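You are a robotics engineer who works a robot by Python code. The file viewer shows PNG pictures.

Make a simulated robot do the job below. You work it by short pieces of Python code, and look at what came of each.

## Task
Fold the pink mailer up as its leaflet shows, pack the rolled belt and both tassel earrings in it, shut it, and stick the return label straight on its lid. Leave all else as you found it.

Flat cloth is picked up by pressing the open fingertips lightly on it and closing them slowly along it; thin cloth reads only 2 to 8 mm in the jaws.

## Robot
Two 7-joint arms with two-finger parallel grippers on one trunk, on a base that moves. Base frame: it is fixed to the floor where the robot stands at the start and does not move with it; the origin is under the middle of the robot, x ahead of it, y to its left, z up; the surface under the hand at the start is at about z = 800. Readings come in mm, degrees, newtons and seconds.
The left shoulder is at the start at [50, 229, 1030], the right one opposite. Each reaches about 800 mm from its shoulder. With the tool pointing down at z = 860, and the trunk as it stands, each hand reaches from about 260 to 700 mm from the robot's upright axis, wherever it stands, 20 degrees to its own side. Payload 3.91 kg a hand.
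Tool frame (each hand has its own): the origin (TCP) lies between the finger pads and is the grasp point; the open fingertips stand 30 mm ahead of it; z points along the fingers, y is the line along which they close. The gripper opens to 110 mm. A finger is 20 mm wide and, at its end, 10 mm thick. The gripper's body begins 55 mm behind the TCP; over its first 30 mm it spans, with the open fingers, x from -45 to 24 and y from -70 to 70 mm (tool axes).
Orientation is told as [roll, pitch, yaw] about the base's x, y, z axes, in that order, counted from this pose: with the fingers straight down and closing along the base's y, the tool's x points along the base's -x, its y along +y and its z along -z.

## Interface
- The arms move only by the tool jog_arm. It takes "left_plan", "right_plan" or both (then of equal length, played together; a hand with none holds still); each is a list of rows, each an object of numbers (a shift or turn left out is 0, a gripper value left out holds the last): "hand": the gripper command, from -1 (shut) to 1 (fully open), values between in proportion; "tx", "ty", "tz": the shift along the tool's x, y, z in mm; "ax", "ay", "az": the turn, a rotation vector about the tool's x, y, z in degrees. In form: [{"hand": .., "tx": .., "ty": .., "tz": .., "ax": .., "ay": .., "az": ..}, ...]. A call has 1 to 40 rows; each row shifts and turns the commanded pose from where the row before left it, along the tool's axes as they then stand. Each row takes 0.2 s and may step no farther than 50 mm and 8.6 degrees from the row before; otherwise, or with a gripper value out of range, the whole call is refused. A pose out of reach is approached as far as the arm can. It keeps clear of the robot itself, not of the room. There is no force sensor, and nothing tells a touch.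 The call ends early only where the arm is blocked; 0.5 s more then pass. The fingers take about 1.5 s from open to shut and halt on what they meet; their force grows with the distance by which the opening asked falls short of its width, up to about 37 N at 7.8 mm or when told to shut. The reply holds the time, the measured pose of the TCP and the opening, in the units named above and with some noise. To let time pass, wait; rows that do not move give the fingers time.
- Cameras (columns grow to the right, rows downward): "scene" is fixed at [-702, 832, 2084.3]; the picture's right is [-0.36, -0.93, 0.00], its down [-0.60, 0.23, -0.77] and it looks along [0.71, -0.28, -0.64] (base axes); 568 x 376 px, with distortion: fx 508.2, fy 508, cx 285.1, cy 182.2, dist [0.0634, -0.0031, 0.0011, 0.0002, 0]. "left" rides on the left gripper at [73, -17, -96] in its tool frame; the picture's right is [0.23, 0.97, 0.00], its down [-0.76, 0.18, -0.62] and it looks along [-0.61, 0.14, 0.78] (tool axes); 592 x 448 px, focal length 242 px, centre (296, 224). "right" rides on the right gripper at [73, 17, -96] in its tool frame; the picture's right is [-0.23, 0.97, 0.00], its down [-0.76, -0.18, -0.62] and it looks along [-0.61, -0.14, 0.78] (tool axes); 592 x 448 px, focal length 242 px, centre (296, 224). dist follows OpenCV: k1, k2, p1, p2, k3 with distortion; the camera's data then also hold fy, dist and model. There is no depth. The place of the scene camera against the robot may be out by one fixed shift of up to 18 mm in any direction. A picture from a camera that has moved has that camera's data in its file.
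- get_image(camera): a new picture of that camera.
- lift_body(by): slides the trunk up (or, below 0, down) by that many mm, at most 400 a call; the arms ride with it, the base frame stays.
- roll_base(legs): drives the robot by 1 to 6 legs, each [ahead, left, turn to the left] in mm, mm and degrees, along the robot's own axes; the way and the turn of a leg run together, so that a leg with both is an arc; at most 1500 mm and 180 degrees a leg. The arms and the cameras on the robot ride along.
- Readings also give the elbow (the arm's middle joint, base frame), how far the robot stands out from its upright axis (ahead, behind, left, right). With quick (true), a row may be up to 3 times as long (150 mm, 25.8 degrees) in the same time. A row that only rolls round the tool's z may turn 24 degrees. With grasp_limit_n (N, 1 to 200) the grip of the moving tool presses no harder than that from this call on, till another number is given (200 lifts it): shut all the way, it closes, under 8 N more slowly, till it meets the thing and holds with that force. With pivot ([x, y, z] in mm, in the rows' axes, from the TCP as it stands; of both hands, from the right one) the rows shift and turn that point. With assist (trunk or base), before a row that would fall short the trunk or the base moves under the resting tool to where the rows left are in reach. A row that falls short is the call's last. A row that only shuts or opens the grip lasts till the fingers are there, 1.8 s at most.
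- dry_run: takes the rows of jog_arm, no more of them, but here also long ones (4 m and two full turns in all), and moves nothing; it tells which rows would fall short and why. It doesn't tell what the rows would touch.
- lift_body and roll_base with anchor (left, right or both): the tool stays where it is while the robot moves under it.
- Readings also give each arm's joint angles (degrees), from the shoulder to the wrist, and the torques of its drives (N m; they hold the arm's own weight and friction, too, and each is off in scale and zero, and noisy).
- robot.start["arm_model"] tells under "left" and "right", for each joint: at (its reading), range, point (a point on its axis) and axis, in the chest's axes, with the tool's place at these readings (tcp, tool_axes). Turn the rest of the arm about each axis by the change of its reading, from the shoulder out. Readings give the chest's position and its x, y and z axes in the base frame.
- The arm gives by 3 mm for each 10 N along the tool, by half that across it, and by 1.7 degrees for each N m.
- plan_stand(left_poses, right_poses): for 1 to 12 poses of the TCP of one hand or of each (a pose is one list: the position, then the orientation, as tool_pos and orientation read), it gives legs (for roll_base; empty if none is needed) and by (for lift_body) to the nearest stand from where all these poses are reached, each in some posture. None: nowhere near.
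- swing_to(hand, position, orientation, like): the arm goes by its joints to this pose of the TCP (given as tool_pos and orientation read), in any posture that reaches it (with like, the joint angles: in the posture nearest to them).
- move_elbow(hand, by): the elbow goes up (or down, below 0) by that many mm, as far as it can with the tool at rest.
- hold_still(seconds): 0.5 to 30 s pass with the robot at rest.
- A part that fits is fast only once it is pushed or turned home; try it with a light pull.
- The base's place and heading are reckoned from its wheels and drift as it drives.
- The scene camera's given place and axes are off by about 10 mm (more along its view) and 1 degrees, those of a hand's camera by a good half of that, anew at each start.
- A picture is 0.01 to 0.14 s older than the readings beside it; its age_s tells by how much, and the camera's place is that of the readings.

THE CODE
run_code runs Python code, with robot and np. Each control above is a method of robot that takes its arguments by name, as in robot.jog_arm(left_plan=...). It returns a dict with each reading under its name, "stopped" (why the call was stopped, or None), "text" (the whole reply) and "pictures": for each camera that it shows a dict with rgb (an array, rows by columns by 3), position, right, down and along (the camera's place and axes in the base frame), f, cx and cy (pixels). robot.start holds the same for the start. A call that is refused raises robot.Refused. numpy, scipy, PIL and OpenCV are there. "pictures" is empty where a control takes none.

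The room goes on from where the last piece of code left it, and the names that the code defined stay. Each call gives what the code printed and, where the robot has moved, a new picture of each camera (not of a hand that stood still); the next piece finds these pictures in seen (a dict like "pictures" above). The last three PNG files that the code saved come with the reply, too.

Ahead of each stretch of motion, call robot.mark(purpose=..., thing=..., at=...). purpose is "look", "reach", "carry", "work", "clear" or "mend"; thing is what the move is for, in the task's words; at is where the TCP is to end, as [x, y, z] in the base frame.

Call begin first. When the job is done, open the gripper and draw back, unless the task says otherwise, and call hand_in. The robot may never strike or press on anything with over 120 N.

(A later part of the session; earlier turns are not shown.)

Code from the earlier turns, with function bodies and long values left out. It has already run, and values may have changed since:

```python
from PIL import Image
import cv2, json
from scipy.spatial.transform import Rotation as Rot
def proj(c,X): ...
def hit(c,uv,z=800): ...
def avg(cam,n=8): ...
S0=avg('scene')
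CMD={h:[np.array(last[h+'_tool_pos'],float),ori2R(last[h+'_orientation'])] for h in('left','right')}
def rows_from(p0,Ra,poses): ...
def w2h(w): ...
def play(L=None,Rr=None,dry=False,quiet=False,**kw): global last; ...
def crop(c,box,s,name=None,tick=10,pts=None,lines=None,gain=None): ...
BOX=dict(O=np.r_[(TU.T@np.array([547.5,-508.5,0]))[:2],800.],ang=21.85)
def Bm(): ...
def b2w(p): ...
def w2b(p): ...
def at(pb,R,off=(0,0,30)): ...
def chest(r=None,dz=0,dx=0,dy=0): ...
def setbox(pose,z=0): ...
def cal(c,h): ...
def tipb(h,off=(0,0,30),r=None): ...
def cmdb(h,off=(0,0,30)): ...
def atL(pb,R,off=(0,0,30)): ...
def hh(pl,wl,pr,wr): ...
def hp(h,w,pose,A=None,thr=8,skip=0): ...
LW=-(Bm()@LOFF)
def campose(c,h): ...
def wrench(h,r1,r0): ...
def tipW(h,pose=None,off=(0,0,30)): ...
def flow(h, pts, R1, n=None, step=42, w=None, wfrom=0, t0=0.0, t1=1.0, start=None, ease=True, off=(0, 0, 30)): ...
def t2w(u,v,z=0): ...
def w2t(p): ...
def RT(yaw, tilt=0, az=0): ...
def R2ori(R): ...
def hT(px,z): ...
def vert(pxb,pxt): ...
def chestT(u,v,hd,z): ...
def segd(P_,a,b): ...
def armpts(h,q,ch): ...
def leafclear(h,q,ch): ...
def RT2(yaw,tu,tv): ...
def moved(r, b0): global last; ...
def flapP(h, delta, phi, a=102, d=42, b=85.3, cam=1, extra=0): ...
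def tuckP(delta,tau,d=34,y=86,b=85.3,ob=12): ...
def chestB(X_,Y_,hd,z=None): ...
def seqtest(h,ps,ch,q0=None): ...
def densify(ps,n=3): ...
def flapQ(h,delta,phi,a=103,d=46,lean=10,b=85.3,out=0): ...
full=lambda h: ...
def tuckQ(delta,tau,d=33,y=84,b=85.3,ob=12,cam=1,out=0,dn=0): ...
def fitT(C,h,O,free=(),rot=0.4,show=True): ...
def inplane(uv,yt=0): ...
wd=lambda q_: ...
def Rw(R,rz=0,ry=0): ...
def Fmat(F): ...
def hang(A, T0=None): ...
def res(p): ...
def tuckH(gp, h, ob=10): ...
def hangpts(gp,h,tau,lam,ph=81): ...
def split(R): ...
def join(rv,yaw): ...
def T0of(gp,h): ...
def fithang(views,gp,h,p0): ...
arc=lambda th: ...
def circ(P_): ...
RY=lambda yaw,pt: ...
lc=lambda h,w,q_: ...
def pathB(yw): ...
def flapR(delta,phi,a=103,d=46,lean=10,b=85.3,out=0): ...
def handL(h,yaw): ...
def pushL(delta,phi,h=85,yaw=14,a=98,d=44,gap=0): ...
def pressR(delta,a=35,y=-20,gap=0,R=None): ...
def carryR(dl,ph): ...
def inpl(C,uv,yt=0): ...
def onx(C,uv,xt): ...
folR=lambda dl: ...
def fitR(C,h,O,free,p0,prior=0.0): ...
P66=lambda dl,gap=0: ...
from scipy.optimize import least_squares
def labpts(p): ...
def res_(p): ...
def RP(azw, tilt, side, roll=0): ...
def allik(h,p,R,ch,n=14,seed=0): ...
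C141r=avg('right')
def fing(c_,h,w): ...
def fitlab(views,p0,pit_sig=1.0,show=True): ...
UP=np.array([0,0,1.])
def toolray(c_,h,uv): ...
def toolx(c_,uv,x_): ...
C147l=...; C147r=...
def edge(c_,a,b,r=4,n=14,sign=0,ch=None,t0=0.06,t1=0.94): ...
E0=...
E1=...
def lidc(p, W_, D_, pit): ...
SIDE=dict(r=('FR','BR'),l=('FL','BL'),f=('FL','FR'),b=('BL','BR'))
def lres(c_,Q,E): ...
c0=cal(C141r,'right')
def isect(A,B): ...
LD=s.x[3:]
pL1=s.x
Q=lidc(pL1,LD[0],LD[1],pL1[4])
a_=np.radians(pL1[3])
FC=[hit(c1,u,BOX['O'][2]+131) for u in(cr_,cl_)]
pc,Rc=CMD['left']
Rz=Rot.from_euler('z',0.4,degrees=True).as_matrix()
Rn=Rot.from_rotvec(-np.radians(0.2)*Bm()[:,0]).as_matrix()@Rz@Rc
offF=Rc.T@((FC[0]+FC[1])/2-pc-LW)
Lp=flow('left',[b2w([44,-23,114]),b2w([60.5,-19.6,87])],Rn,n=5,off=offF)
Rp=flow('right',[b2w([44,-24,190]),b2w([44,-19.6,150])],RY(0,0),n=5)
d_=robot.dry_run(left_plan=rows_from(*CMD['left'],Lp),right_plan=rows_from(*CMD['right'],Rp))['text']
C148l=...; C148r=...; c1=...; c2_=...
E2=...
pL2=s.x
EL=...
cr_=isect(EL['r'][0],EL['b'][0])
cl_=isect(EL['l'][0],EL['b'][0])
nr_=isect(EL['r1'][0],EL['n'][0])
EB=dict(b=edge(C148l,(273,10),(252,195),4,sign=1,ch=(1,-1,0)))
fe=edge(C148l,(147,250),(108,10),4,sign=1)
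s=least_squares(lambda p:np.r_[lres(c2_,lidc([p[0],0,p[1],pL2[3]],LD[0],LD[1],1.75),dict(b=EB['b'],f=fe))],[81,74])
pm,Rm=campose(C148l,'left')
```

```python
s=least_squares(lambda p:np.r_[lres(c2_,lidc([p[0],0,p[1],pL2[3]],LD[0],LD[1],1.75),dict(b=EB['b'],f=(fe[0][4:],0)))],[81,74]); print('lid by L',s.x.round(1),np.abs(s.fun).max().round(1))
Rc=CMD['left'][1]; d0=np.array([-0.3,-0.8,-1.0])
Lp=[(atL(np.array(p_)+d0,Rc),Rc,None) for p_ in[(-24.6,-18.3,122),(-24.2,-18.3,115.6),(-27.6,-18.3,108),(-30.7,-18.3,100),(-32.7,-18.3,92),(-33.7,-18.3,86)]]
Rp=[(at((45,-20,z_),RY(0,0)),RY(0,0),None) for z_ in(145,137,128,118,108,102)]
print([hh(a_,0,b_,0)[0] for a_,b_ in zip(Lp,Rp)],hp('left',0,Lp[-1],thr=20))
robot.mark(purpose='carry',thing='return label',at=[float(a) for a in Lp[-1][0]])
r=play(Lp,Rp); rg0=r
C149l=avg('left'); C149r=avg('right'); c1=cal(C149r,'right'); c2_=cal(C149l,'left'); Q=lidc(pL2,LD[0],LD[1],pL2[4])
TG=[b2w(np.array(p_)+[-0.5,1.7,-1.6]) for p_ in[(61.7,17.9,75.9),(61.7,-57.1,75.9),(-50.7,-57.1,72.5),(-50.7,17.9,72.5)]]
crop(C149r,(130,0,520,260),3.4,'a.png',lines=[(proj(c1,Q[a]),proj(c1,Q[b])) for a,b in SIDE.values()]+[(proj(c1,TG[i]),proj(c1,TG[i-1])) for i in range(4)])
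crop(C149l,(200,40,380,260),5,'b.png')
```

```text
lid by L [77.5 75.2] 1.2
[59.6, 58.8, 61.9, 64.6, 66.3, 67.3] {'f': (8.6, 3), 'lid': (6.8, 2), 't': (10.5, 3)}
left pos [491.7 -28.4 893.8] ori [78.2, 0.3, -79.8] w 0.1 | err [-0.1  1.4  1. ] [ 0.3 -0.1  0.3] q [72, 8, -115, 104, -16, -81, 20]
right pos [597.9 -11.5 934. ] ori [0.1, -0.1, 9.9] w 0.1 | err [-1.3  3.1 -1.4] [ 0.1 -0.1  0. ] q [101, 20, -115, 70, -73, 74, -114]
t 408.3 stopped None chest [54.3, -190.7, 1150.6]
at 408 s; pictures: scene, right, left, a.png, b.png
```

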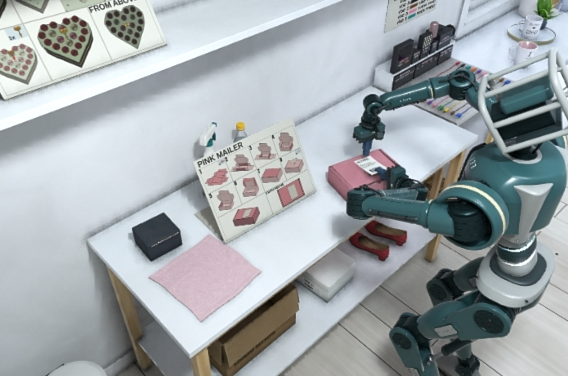

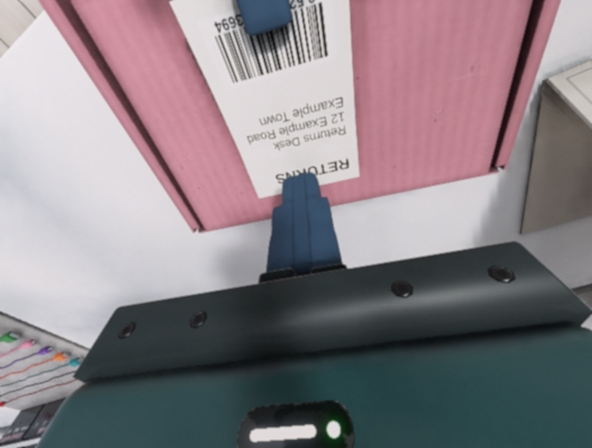

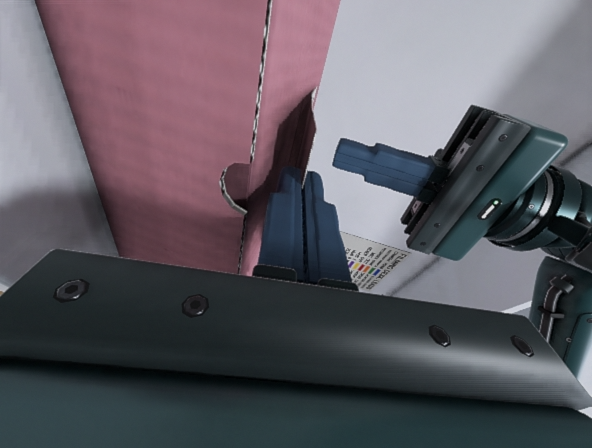

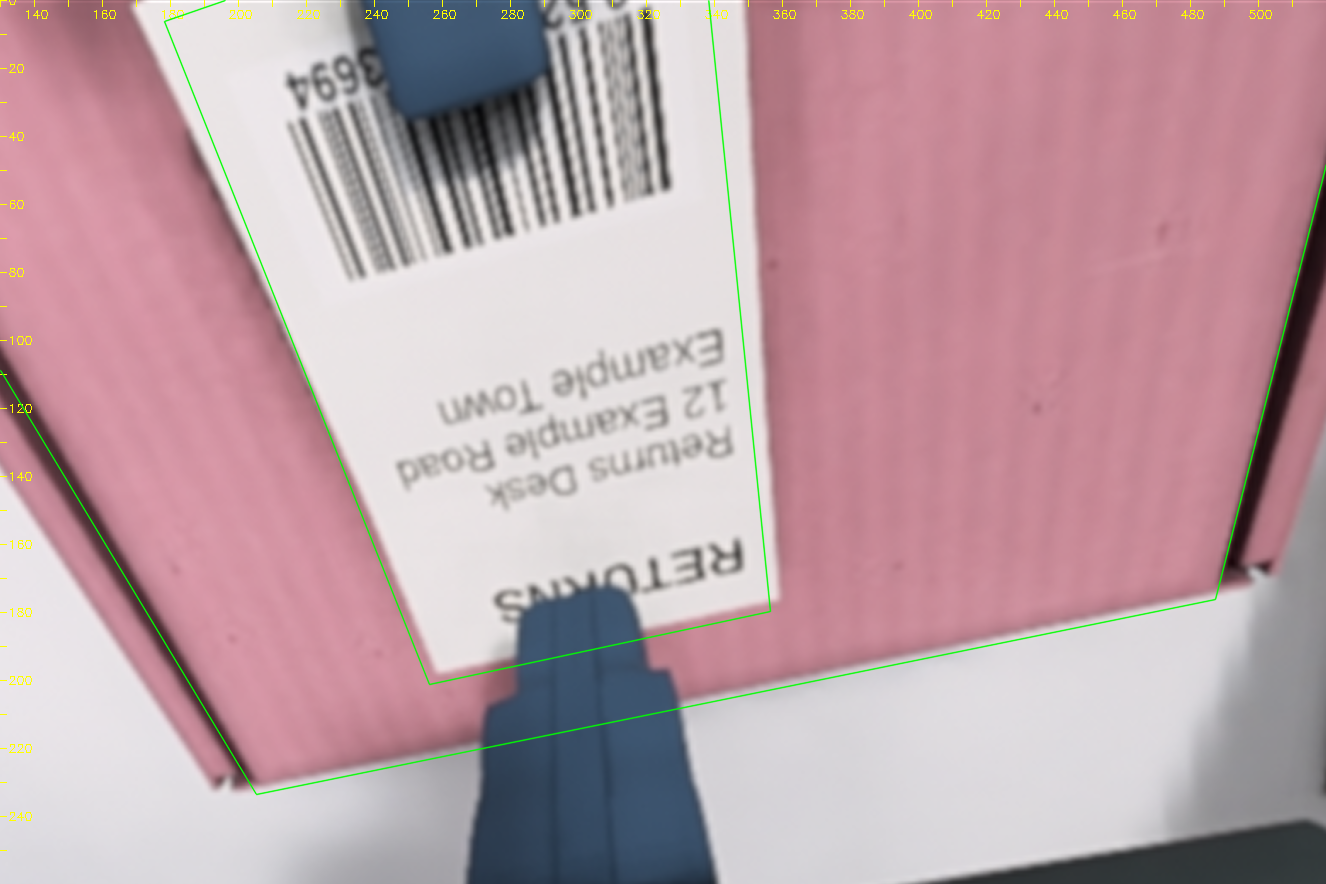

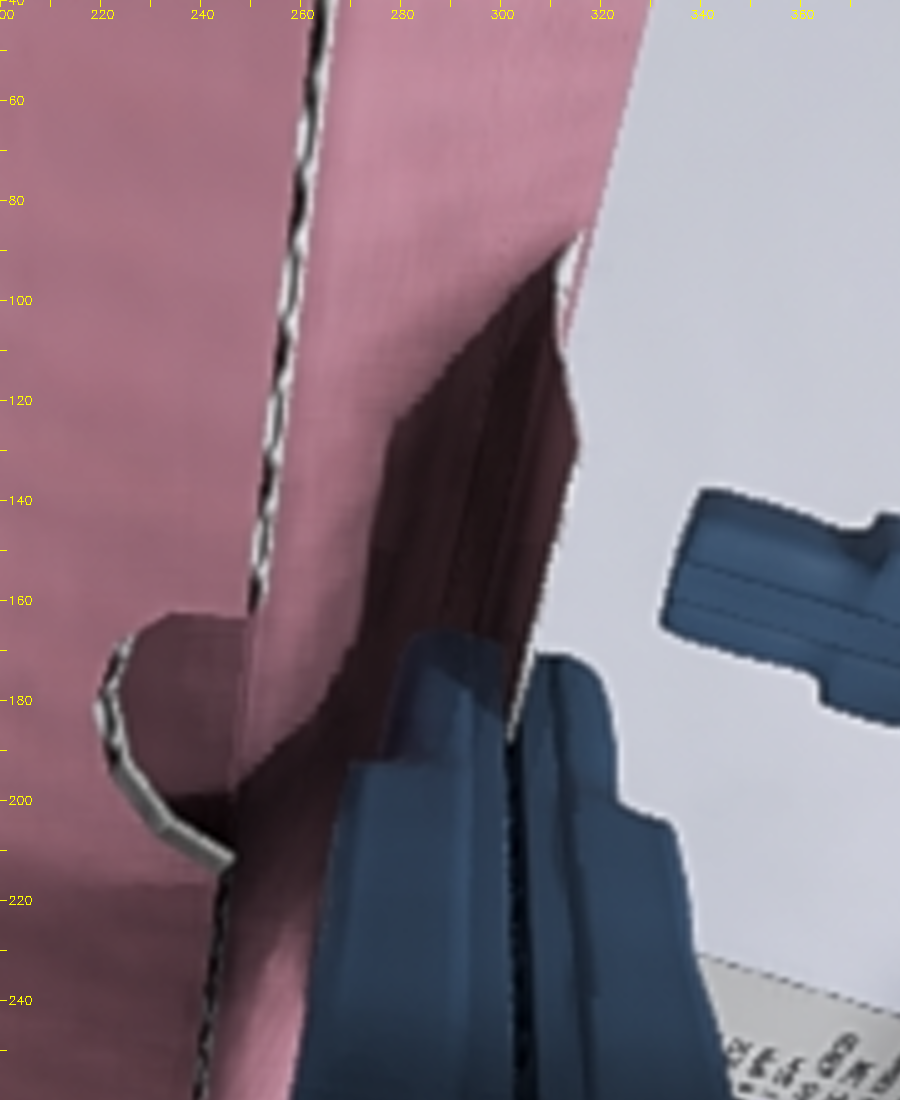

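```python
Rv=RY(0,0)
Rp=[(at(p_,Rv),Rv,None) for p_ in[(47.5,-20.5,90),(49,-20.5,80),(49,-20.5,75),(49,-20.5,72)]]
robot.mark(purpose='work',thing='return label',at=[float(a) for a in Rp[-1][0]])
r=play(None,Rp); print(wrench('right',r,rg0),wrench('left',r,rg0),tipb('right').round(1))
C150l=avg('left'); C150r=avg('right'); c1=cal(C150r,'right')
crop(C150r,(130,0,540,280),3.2,'a.png',lines=[(proj(c1,Q[a]),proj(c1,Q[b])) for a,b in SIDE.values()]+[(proj(c1,TG[i]),proj(c1,TG[i-1])) for i in range(4)])
crop(C150l,(200,40,380,260),5,'b.png')
```

```text
left pos [491.7 -28.4 893.8] ori [78.2, 0.3, -79.8] w 0.1 | err [-0.1  1.4  1. ] [ 0.3 -0.1  0.3] q [72, 8, -115, 104, -16, -81, 20]
right pos [600.6 -11.1 905.6] ori [0.1, -0.1, 9.9] w 0.1 | err [-2.7  3.3  0.2] [ 0.1 -0.1  0. ] q [98, 19, -115, 68, -74, 72, -114]
t 409.5 stopped None chest [54.2, -190.8, 1150.7]
(array([-1.7, -0.6, -0.5]), array([ 0.23, -0.24,  0.01])) (array([-0.2,  1.8,  1.2]), array([-0.02,  0.11, -0.27])) [ 47.  -16.8  72.2]
at 410 s; pictures: scene, right, a.png, b.png
```

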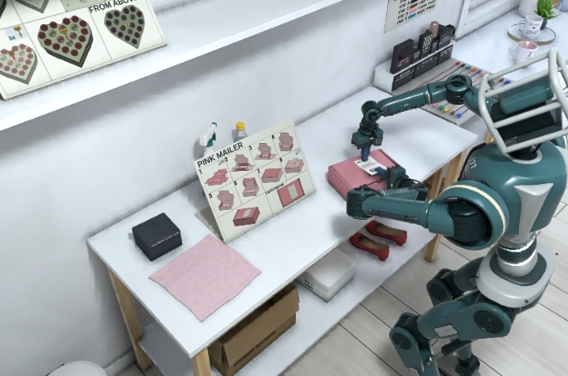

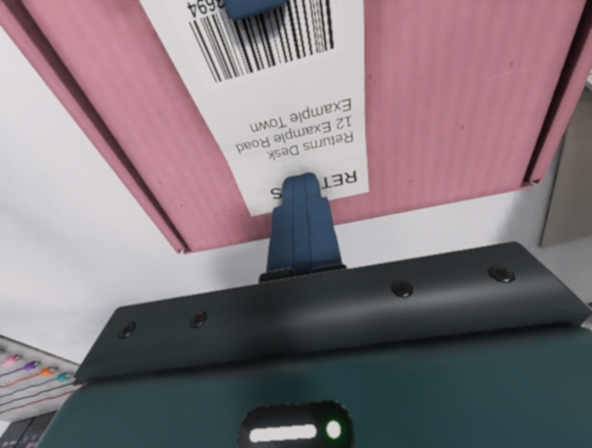

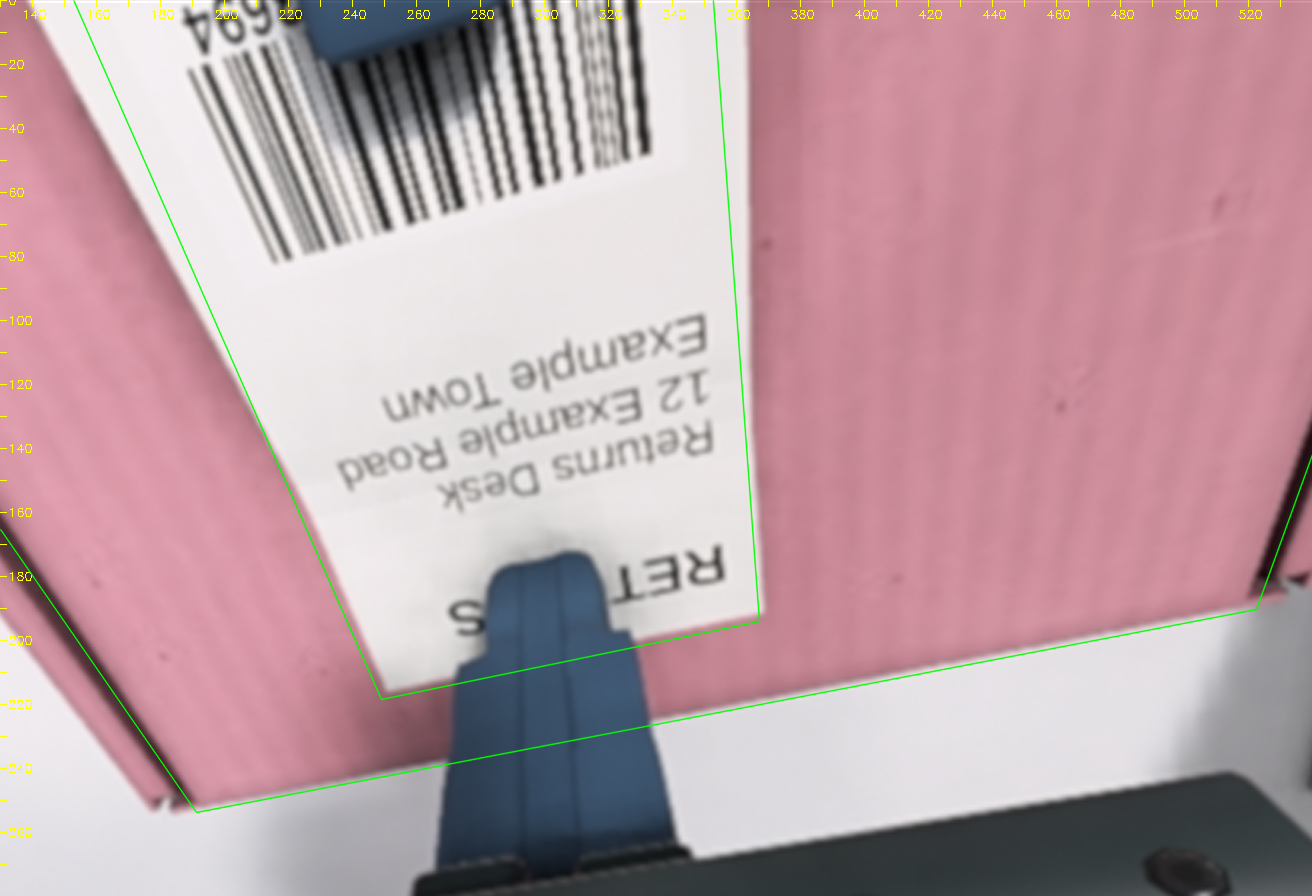

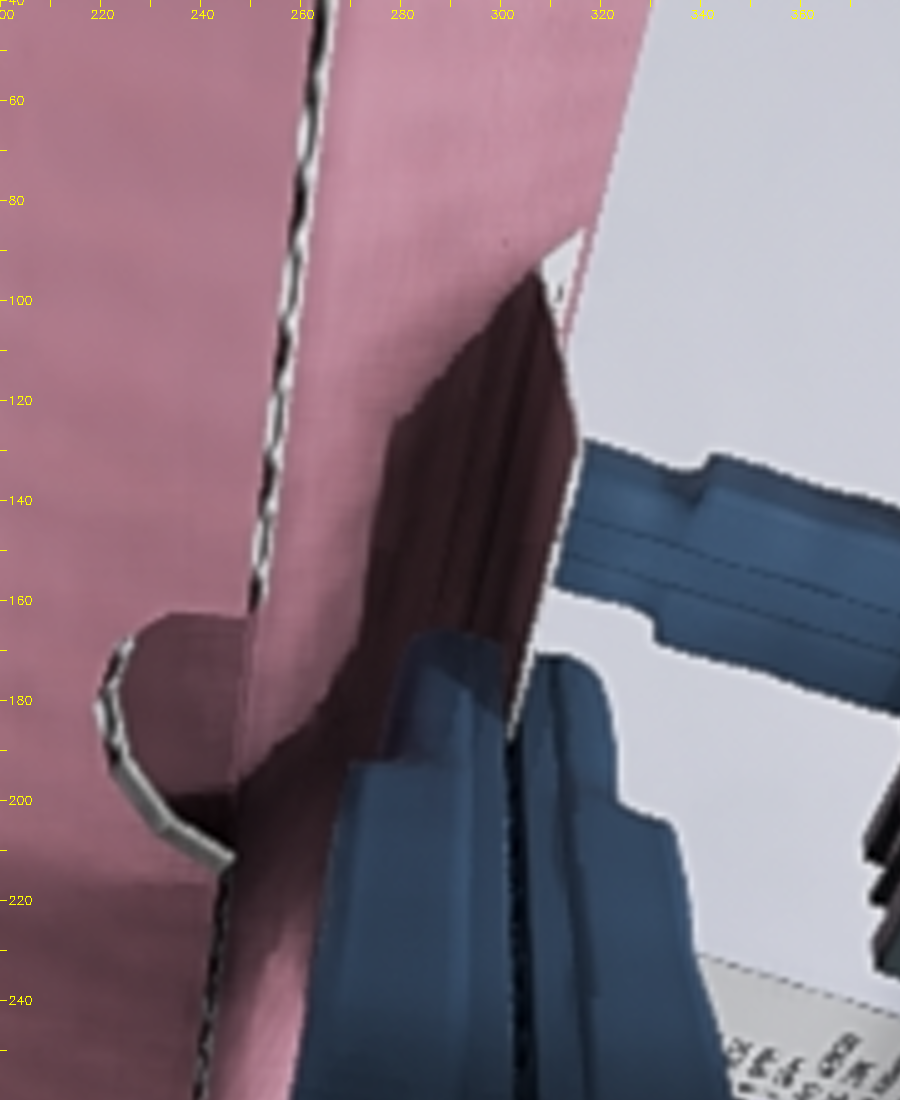

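```python
rg1=r
Rp=[(at((49,-20.5,z_),Rv),Rv,None) for z_ in(70.3,69)]
r=play(None,Rp,quiet=True); print(wrench('right',r,rg0),tipb('right').round(1))
pc,Rc=CMD['left']; zt_=Rc[:,2]
Lp=[(pc+1.0*UP,Rc,w2h(8)),(pc+1.5*UP-3*zt_,Rc,None),(pc+1.5*UP-12*zt_,Rc,None),(pc+1.5*UP-26*zt_,Rc,None),(pc+2*UP-48*zt_+2*Bm()[:,1],Rc,None),(pc+2*UP-62*zt_+8*Bm()[:,1],Rc,None)]
print([hp('left',8,q_,thr=6) for q_ in Lp])
robot.mark(purpose='clear',thing='return label',at=[float(a) for a in Lp[-1][0]])
r=play(Lp)
C151l=avg('left'); C151r=avg('right'); c1=cal(C151r,'right')
crop(C151r,(110,0,540,280),3.1,'a.png',lines=[(proj(c1,Q[a]),proj(c1,Q[b])) for a,b in SIDE.values()]+[(proj(c1,TG[i]),proj(c1,TG[i-1])) for i in range(4)])
crop(C151l,(200,20,380,240),5,'b.png')
```

```text
(array([ 4.6,  5.7, -8.9]), array([-0.73,  0.57,  0.02])) [ 46.8 -16.7  72.1]
[{'f': (5.5, 3), 'lid': (3.9, 2)}, {'lid': (4.9, 2)}, {}, {}, {}, {}]
left pos [431.  -30.8 910.2] ori [78.2, 0.2, -79.8] w 7.9 | err [0.3 1.6 2.6] [ 0.2 -0.1  0.3] q [72, 12, -118, 118, -19, -91, 18]
right pos [600.2 -11.  905.4] ori [0.1, -0.3, 9.9] w 0.1 | err [-3.1  3.4  3. ] [ 0.2 -0.3  0. ] q [98, 19, -115, 68, -74, 72, -114]
t 411.9 stopped None chest [51.9, -191.6, 1152.9]
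at 412 s; pictures: scene, left, a.png, b.png
```

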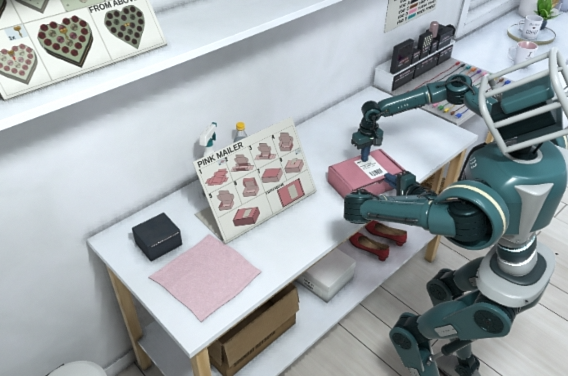

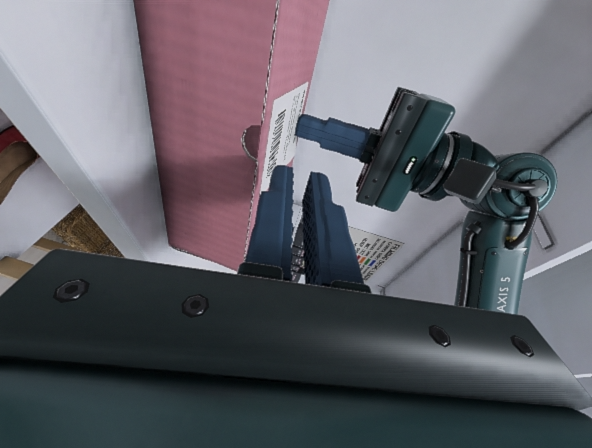

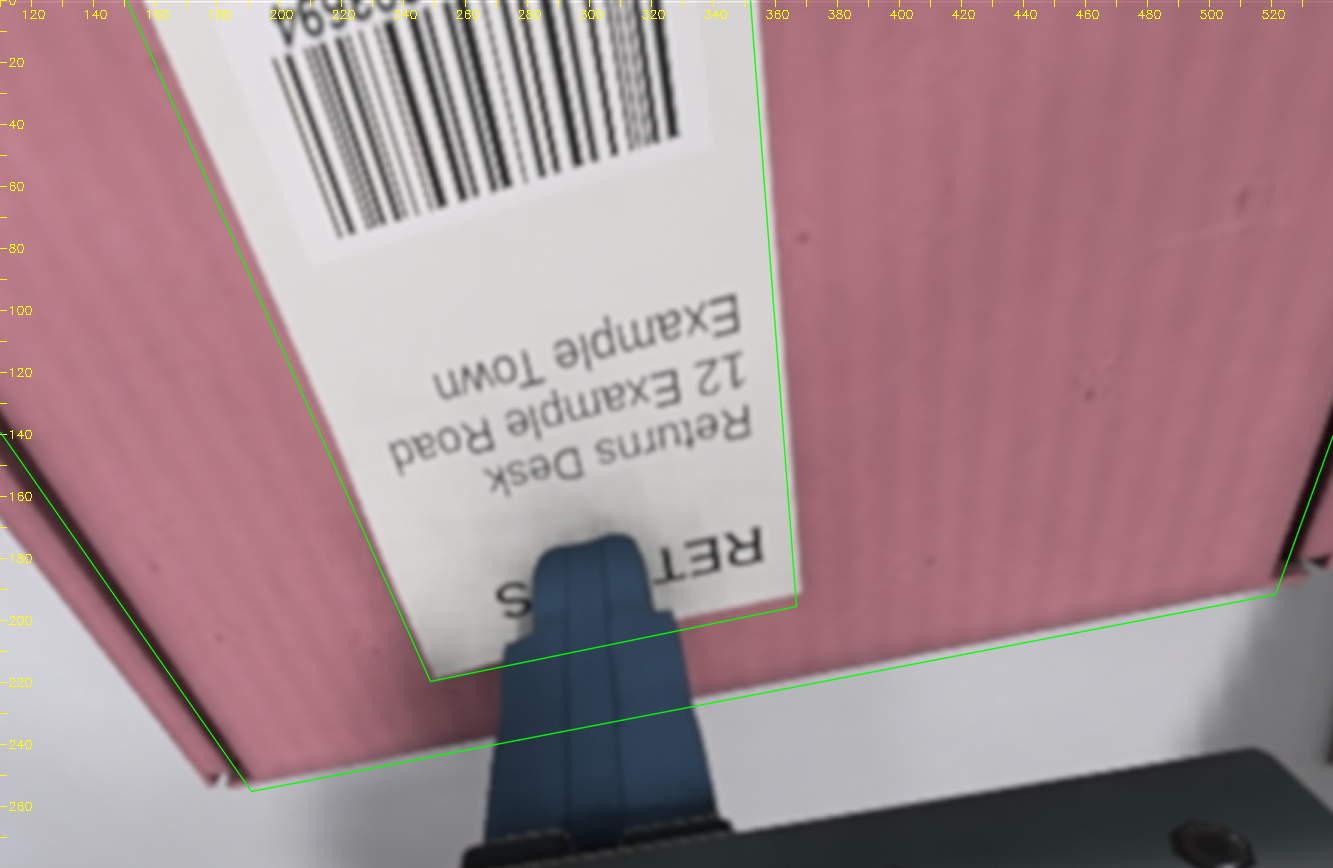

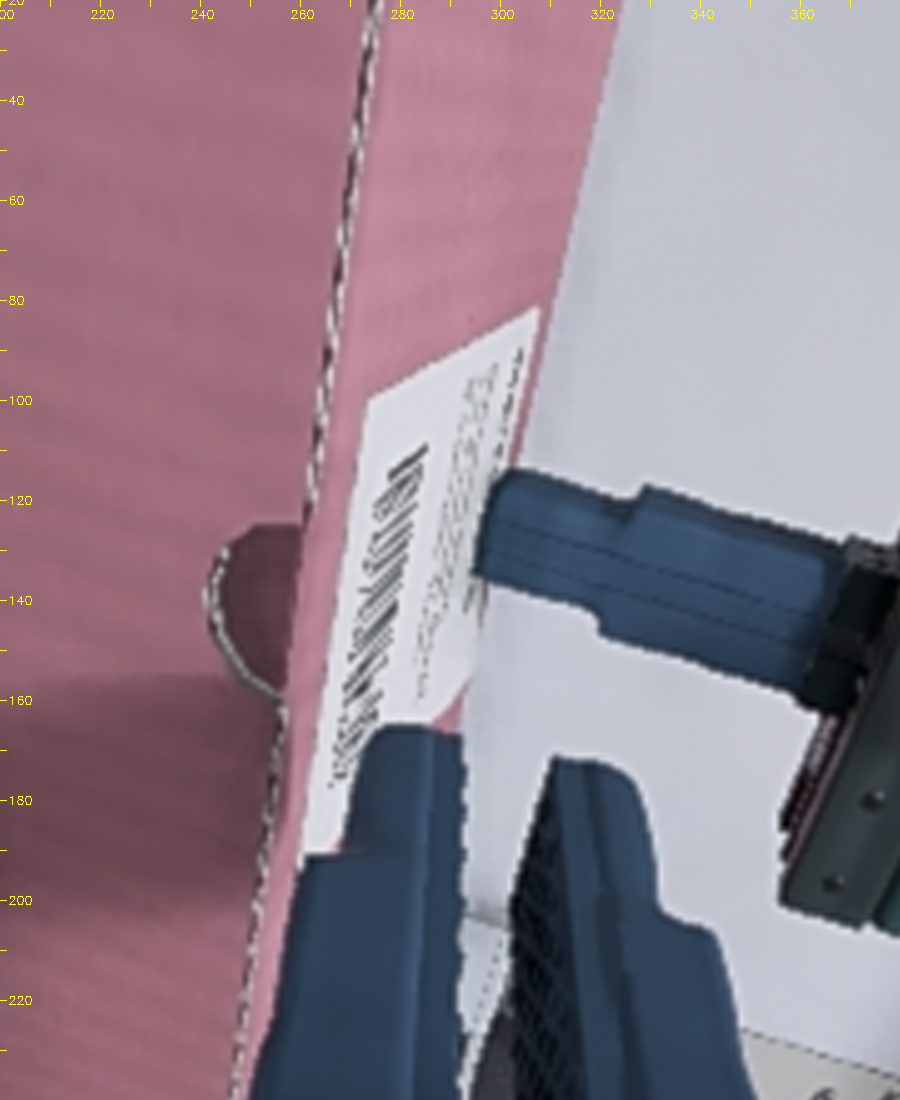

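```python
zc=lambda X_:72.3-(47-X_)*0.0302
P_=lambda X_,dz,w_=None:(at((X_+2,-20.3,zc(X_)+dz),Rv),Rv,w_)
Rp=[P_(47,5),P_(48,9,w2h(28)),P_(49,8),P_(49,3),P_(49,-3),P_(49,-3)]; Xp=49
for X_ in(27,5,-17,-40):
    Rp+=[P_(Xp,6),P_(X_,9),P_(X_,3),P_(X_,-3),P_(X_,-3)]; Xp=X_
RLe=RP(BOX['ang']-8,20,1)
Lp=flow('left',[b2w([-118,40,125]),b2w([-125,130,150])],RLe,n=10,w=110,wfrom=3)
Lp=Lp+[(Lp[-1][0],Lp[-1][1],None)]*(len(Rp)-len(Lp))
print([hh(a_,110 if i>3 else 8,b_,28)[0] for i,(a_,b_) in enumerate(zip(Lp,Rp))],[hp('left',110 if i>3 else 8,q_,thr=25) for i,q_ in enumerate(Lp[:10])])
print([o_[0].round().astype(int).tolist() for o_ in seqtest('left',Lp[:10],chest())][::3])
d_=robot.dry_run(left_plan=rows_from(*CMD['left'],Lp),right_plan=rows_from(*CMD['right'],Rp))['text']; print(d_)
```

```text
[88.7, 90.6, 89.8, 87.4, 65.1, 74.8, 85.9, 86.5, 101.3, 108.6, 108.6, 108.6, 103.3, 103.3, 103.3, 103.3, 103.3, 101.2, 101.2, 101.2, 101.2, 101.2, 90.9, 90.9, 90.9, 90.9] [{}, {}, {}, {}, {}, {}, {}, {}, {}, {}]
[[51, 20, -98, 120, -29, -81, -3], [40, 31, -83, 130, -26, -72, -17], [42, 43, -78, 136, -15, -64, -19], [46, 54, -74, 137, -4, -54, -20]]
every row is in reach
at 412 s; pictures: scene
```

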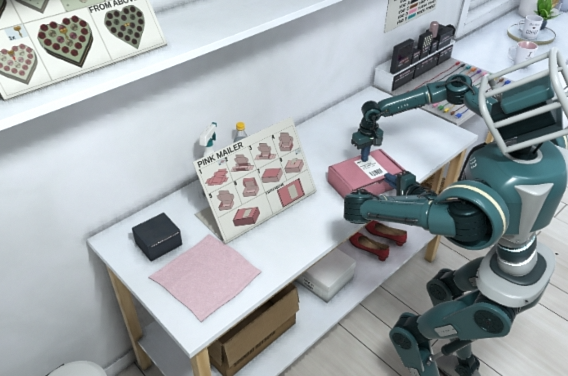

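```python
robot.mark(purpose='work',thing='return label',at=[float(a) for a in Rp[10][0]])
r=play(Lp[:11],Rp[:11]); print(wrench('right',r,rg0),tipb('right').round(1))
C152r=avg('right'); c1=cal(C152r,'right')
crop(C152r,(110,0,560,320),2.8,'a.png',lines=[(proj(c1,Q[a]),proj(c1,Q[b])) for a,b in SIDE.values()]+[(proj(c1,TG[i]),proj(c1,TG[i-1])) for i in range(4)])
```

```text
left pos [377.7 106.  963.3] ori [70.3, 0.0, -88.0] w 110.0 | err [0.4 0.4 1.5] [ 0.  -0.3  0.1] q [92, 49, -124, 137, -13, -59, 15]
right pos [581.3 -15.5 904.7] ori [0.2, -0.1, 9.6] w 28.4 | err [-2.2  2.1  2.6] [ 0.2 -0.1 -0.3] q [98, 20, -115, 74, -76, 71, -110]
t 414.5 stopped None chest [51.9, -191.6, 1153.2]
(array([ 1. ,  4.2, -8.1]), array([-0.17,  0.2 ,  0.05])) [ 27.2 -17.7  71.3]
at 414 s; pictures: scene, right, left, a.png
```

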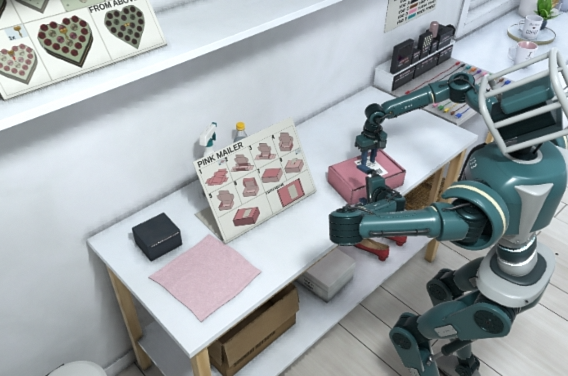

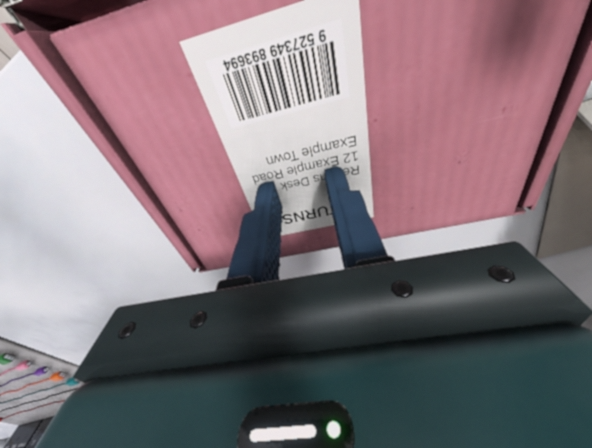

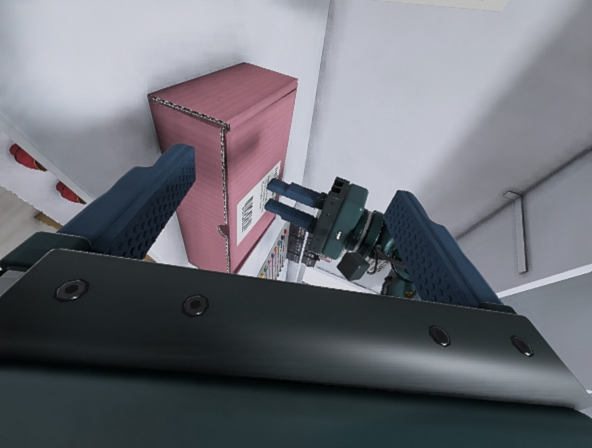

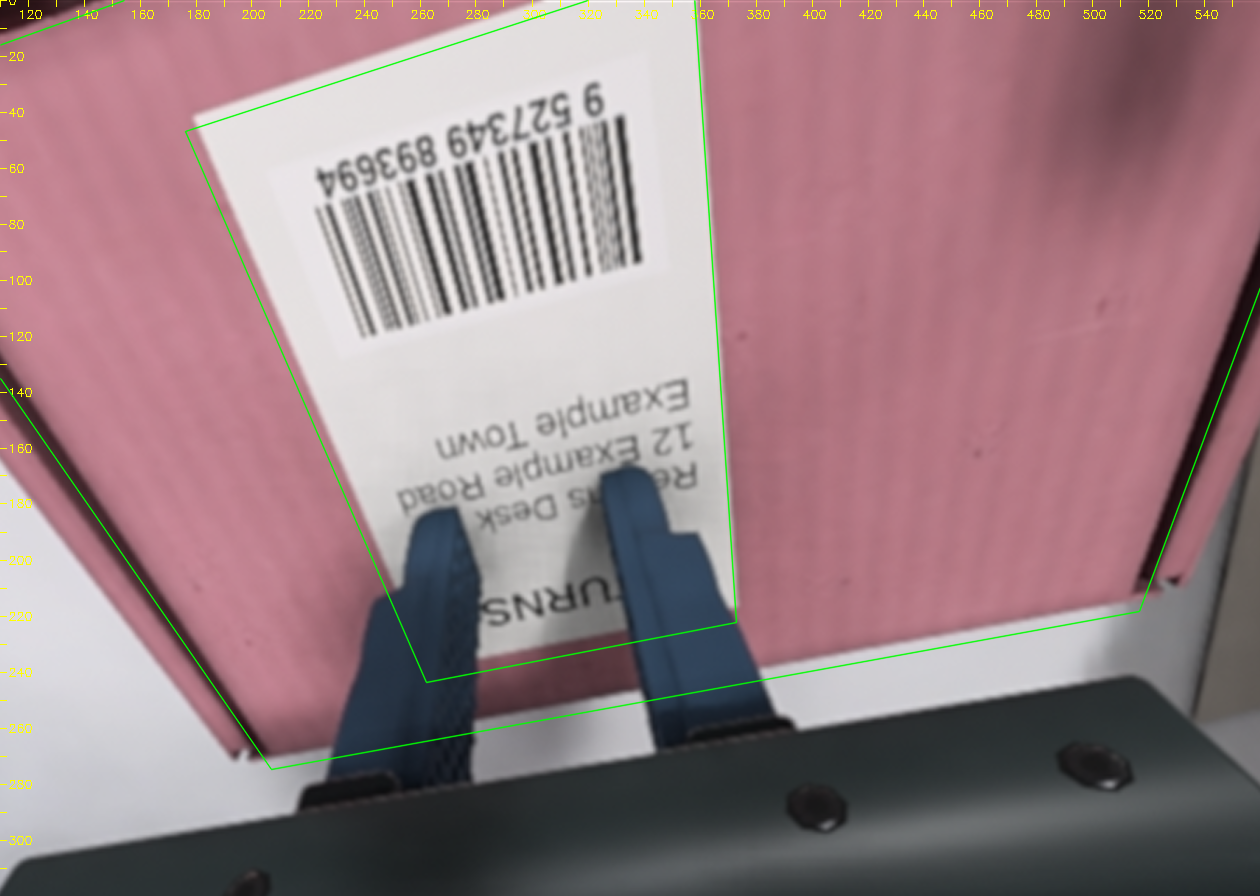

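```python
Rp=[]; Xp=27
for X_ in(4,-19,-42):
    Rp+=[P_(Xp,7),P_(X_,10),P_(X_,3.5),P_(X_,-3.2),P_(X_,-3.2)]; Xp=X_
robot.mark(purpose='work',thing='return label',at=[float(a) for a in Rp[-1][0]])
r=play(None,Rp); print(wrench('right',r,rg0),tipb('right').round(1))
C153r=avg('right'); C153l=avg('left'); crop(C153l,(130,40,330,290),4.4,'a.png')
```

```text
left pos [377.3 105.5 964. ] ori [70.3, 0.0, -88.0] w 110.0 | err [-0.  -0.1  2.2] [ 0.  -0.3  0.1] q [93, 49, -124, 137, -13, -59, 15]
right pos [516.2 -28.7 903.9] ori [0.3, -0.1, 9.8] w 28.1 | err [0.6 0.7 4.1] [ 0.3 -0.  -0.1] q [102, 23, -118, 91, -78, 67, -96]
t 417.6 stopped None chest [52.8, -191.3, 1151.2]
(array([ 1.5,  4.2, -9.5]), array([-0.64,  0.39,  0.04])) [-39.2 -19.5  70.5]
at 418 s; pictures: scene, right, a.png
```

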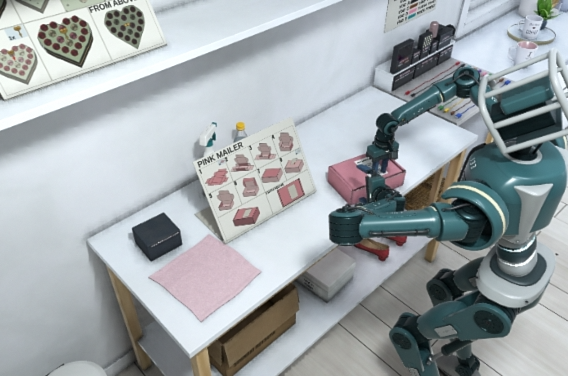

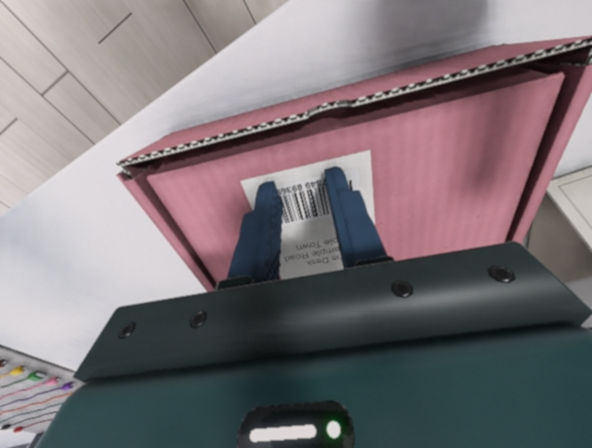

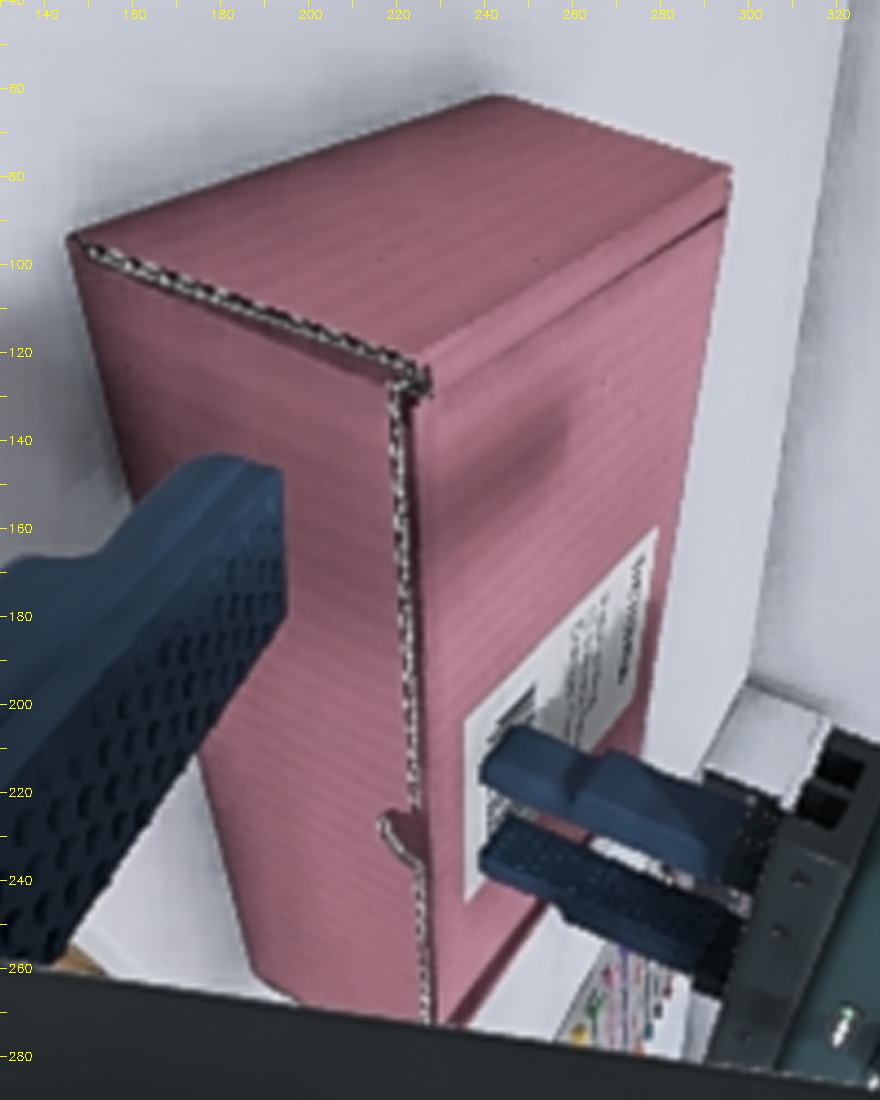

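```python
Rp=flow('right',[b2w([-40,-21,105]),b2w([-25,-45,215])],RY(0,0),n=7,w=110,wfrom=2)
print([hh(tuple(CMD['left']),110,b_,110)[0] for b_ in Rp]); d_=robot.dry_run(right_plan=rows_from(*CMD['right'],Rp))['text']; print(d_)
robot.mark(purpose='clear',thing='pink mailer',at=[float(a) for a in Rp[-1][0]])
r=play(None,Rp)
C154r=avg('right'); C154l=avg('left'); S154=avg('scene',16)
crop(C154r,(170,0,500,240),4,'a.png'); crop(C154l,(130,40,330,290),4.4,'b.png')
Image.fromarray(np.vstack([cv2.resize(c_['rgb'],None,fx=1.8,fy=1.8,interpolation=cv2.INTER_CUBIC) for c_ in(S0,S154)])).save('c.png')
```

```text
[90.1, 90.4, 91.0, 96.6, 103.8, 113.4, 119.3]
every row is in reach
left pos [377.9 106.2 964.1] ori [70.1, -0.2, -87.8] w 110.0 | err [0.6 0.6 2.3] [-0.2 -0.1  0.3] q [92, 49, -124, 137, -13, -59, 15]
right pos [ 532.3  -49.2 1046.7] ori [0.3, -0.2, 9.9] w 109.7 | err [-2.3  2.  -1.7] [ 0.3 -0.1  0. ] q [116, 28, -111, 91, -67, 82, -103]
t 420.0 stopped None chest [52.2, -190.8, 1151.3]
at 420 s; pictures: scene, right, a.png, b.png, c.png
```

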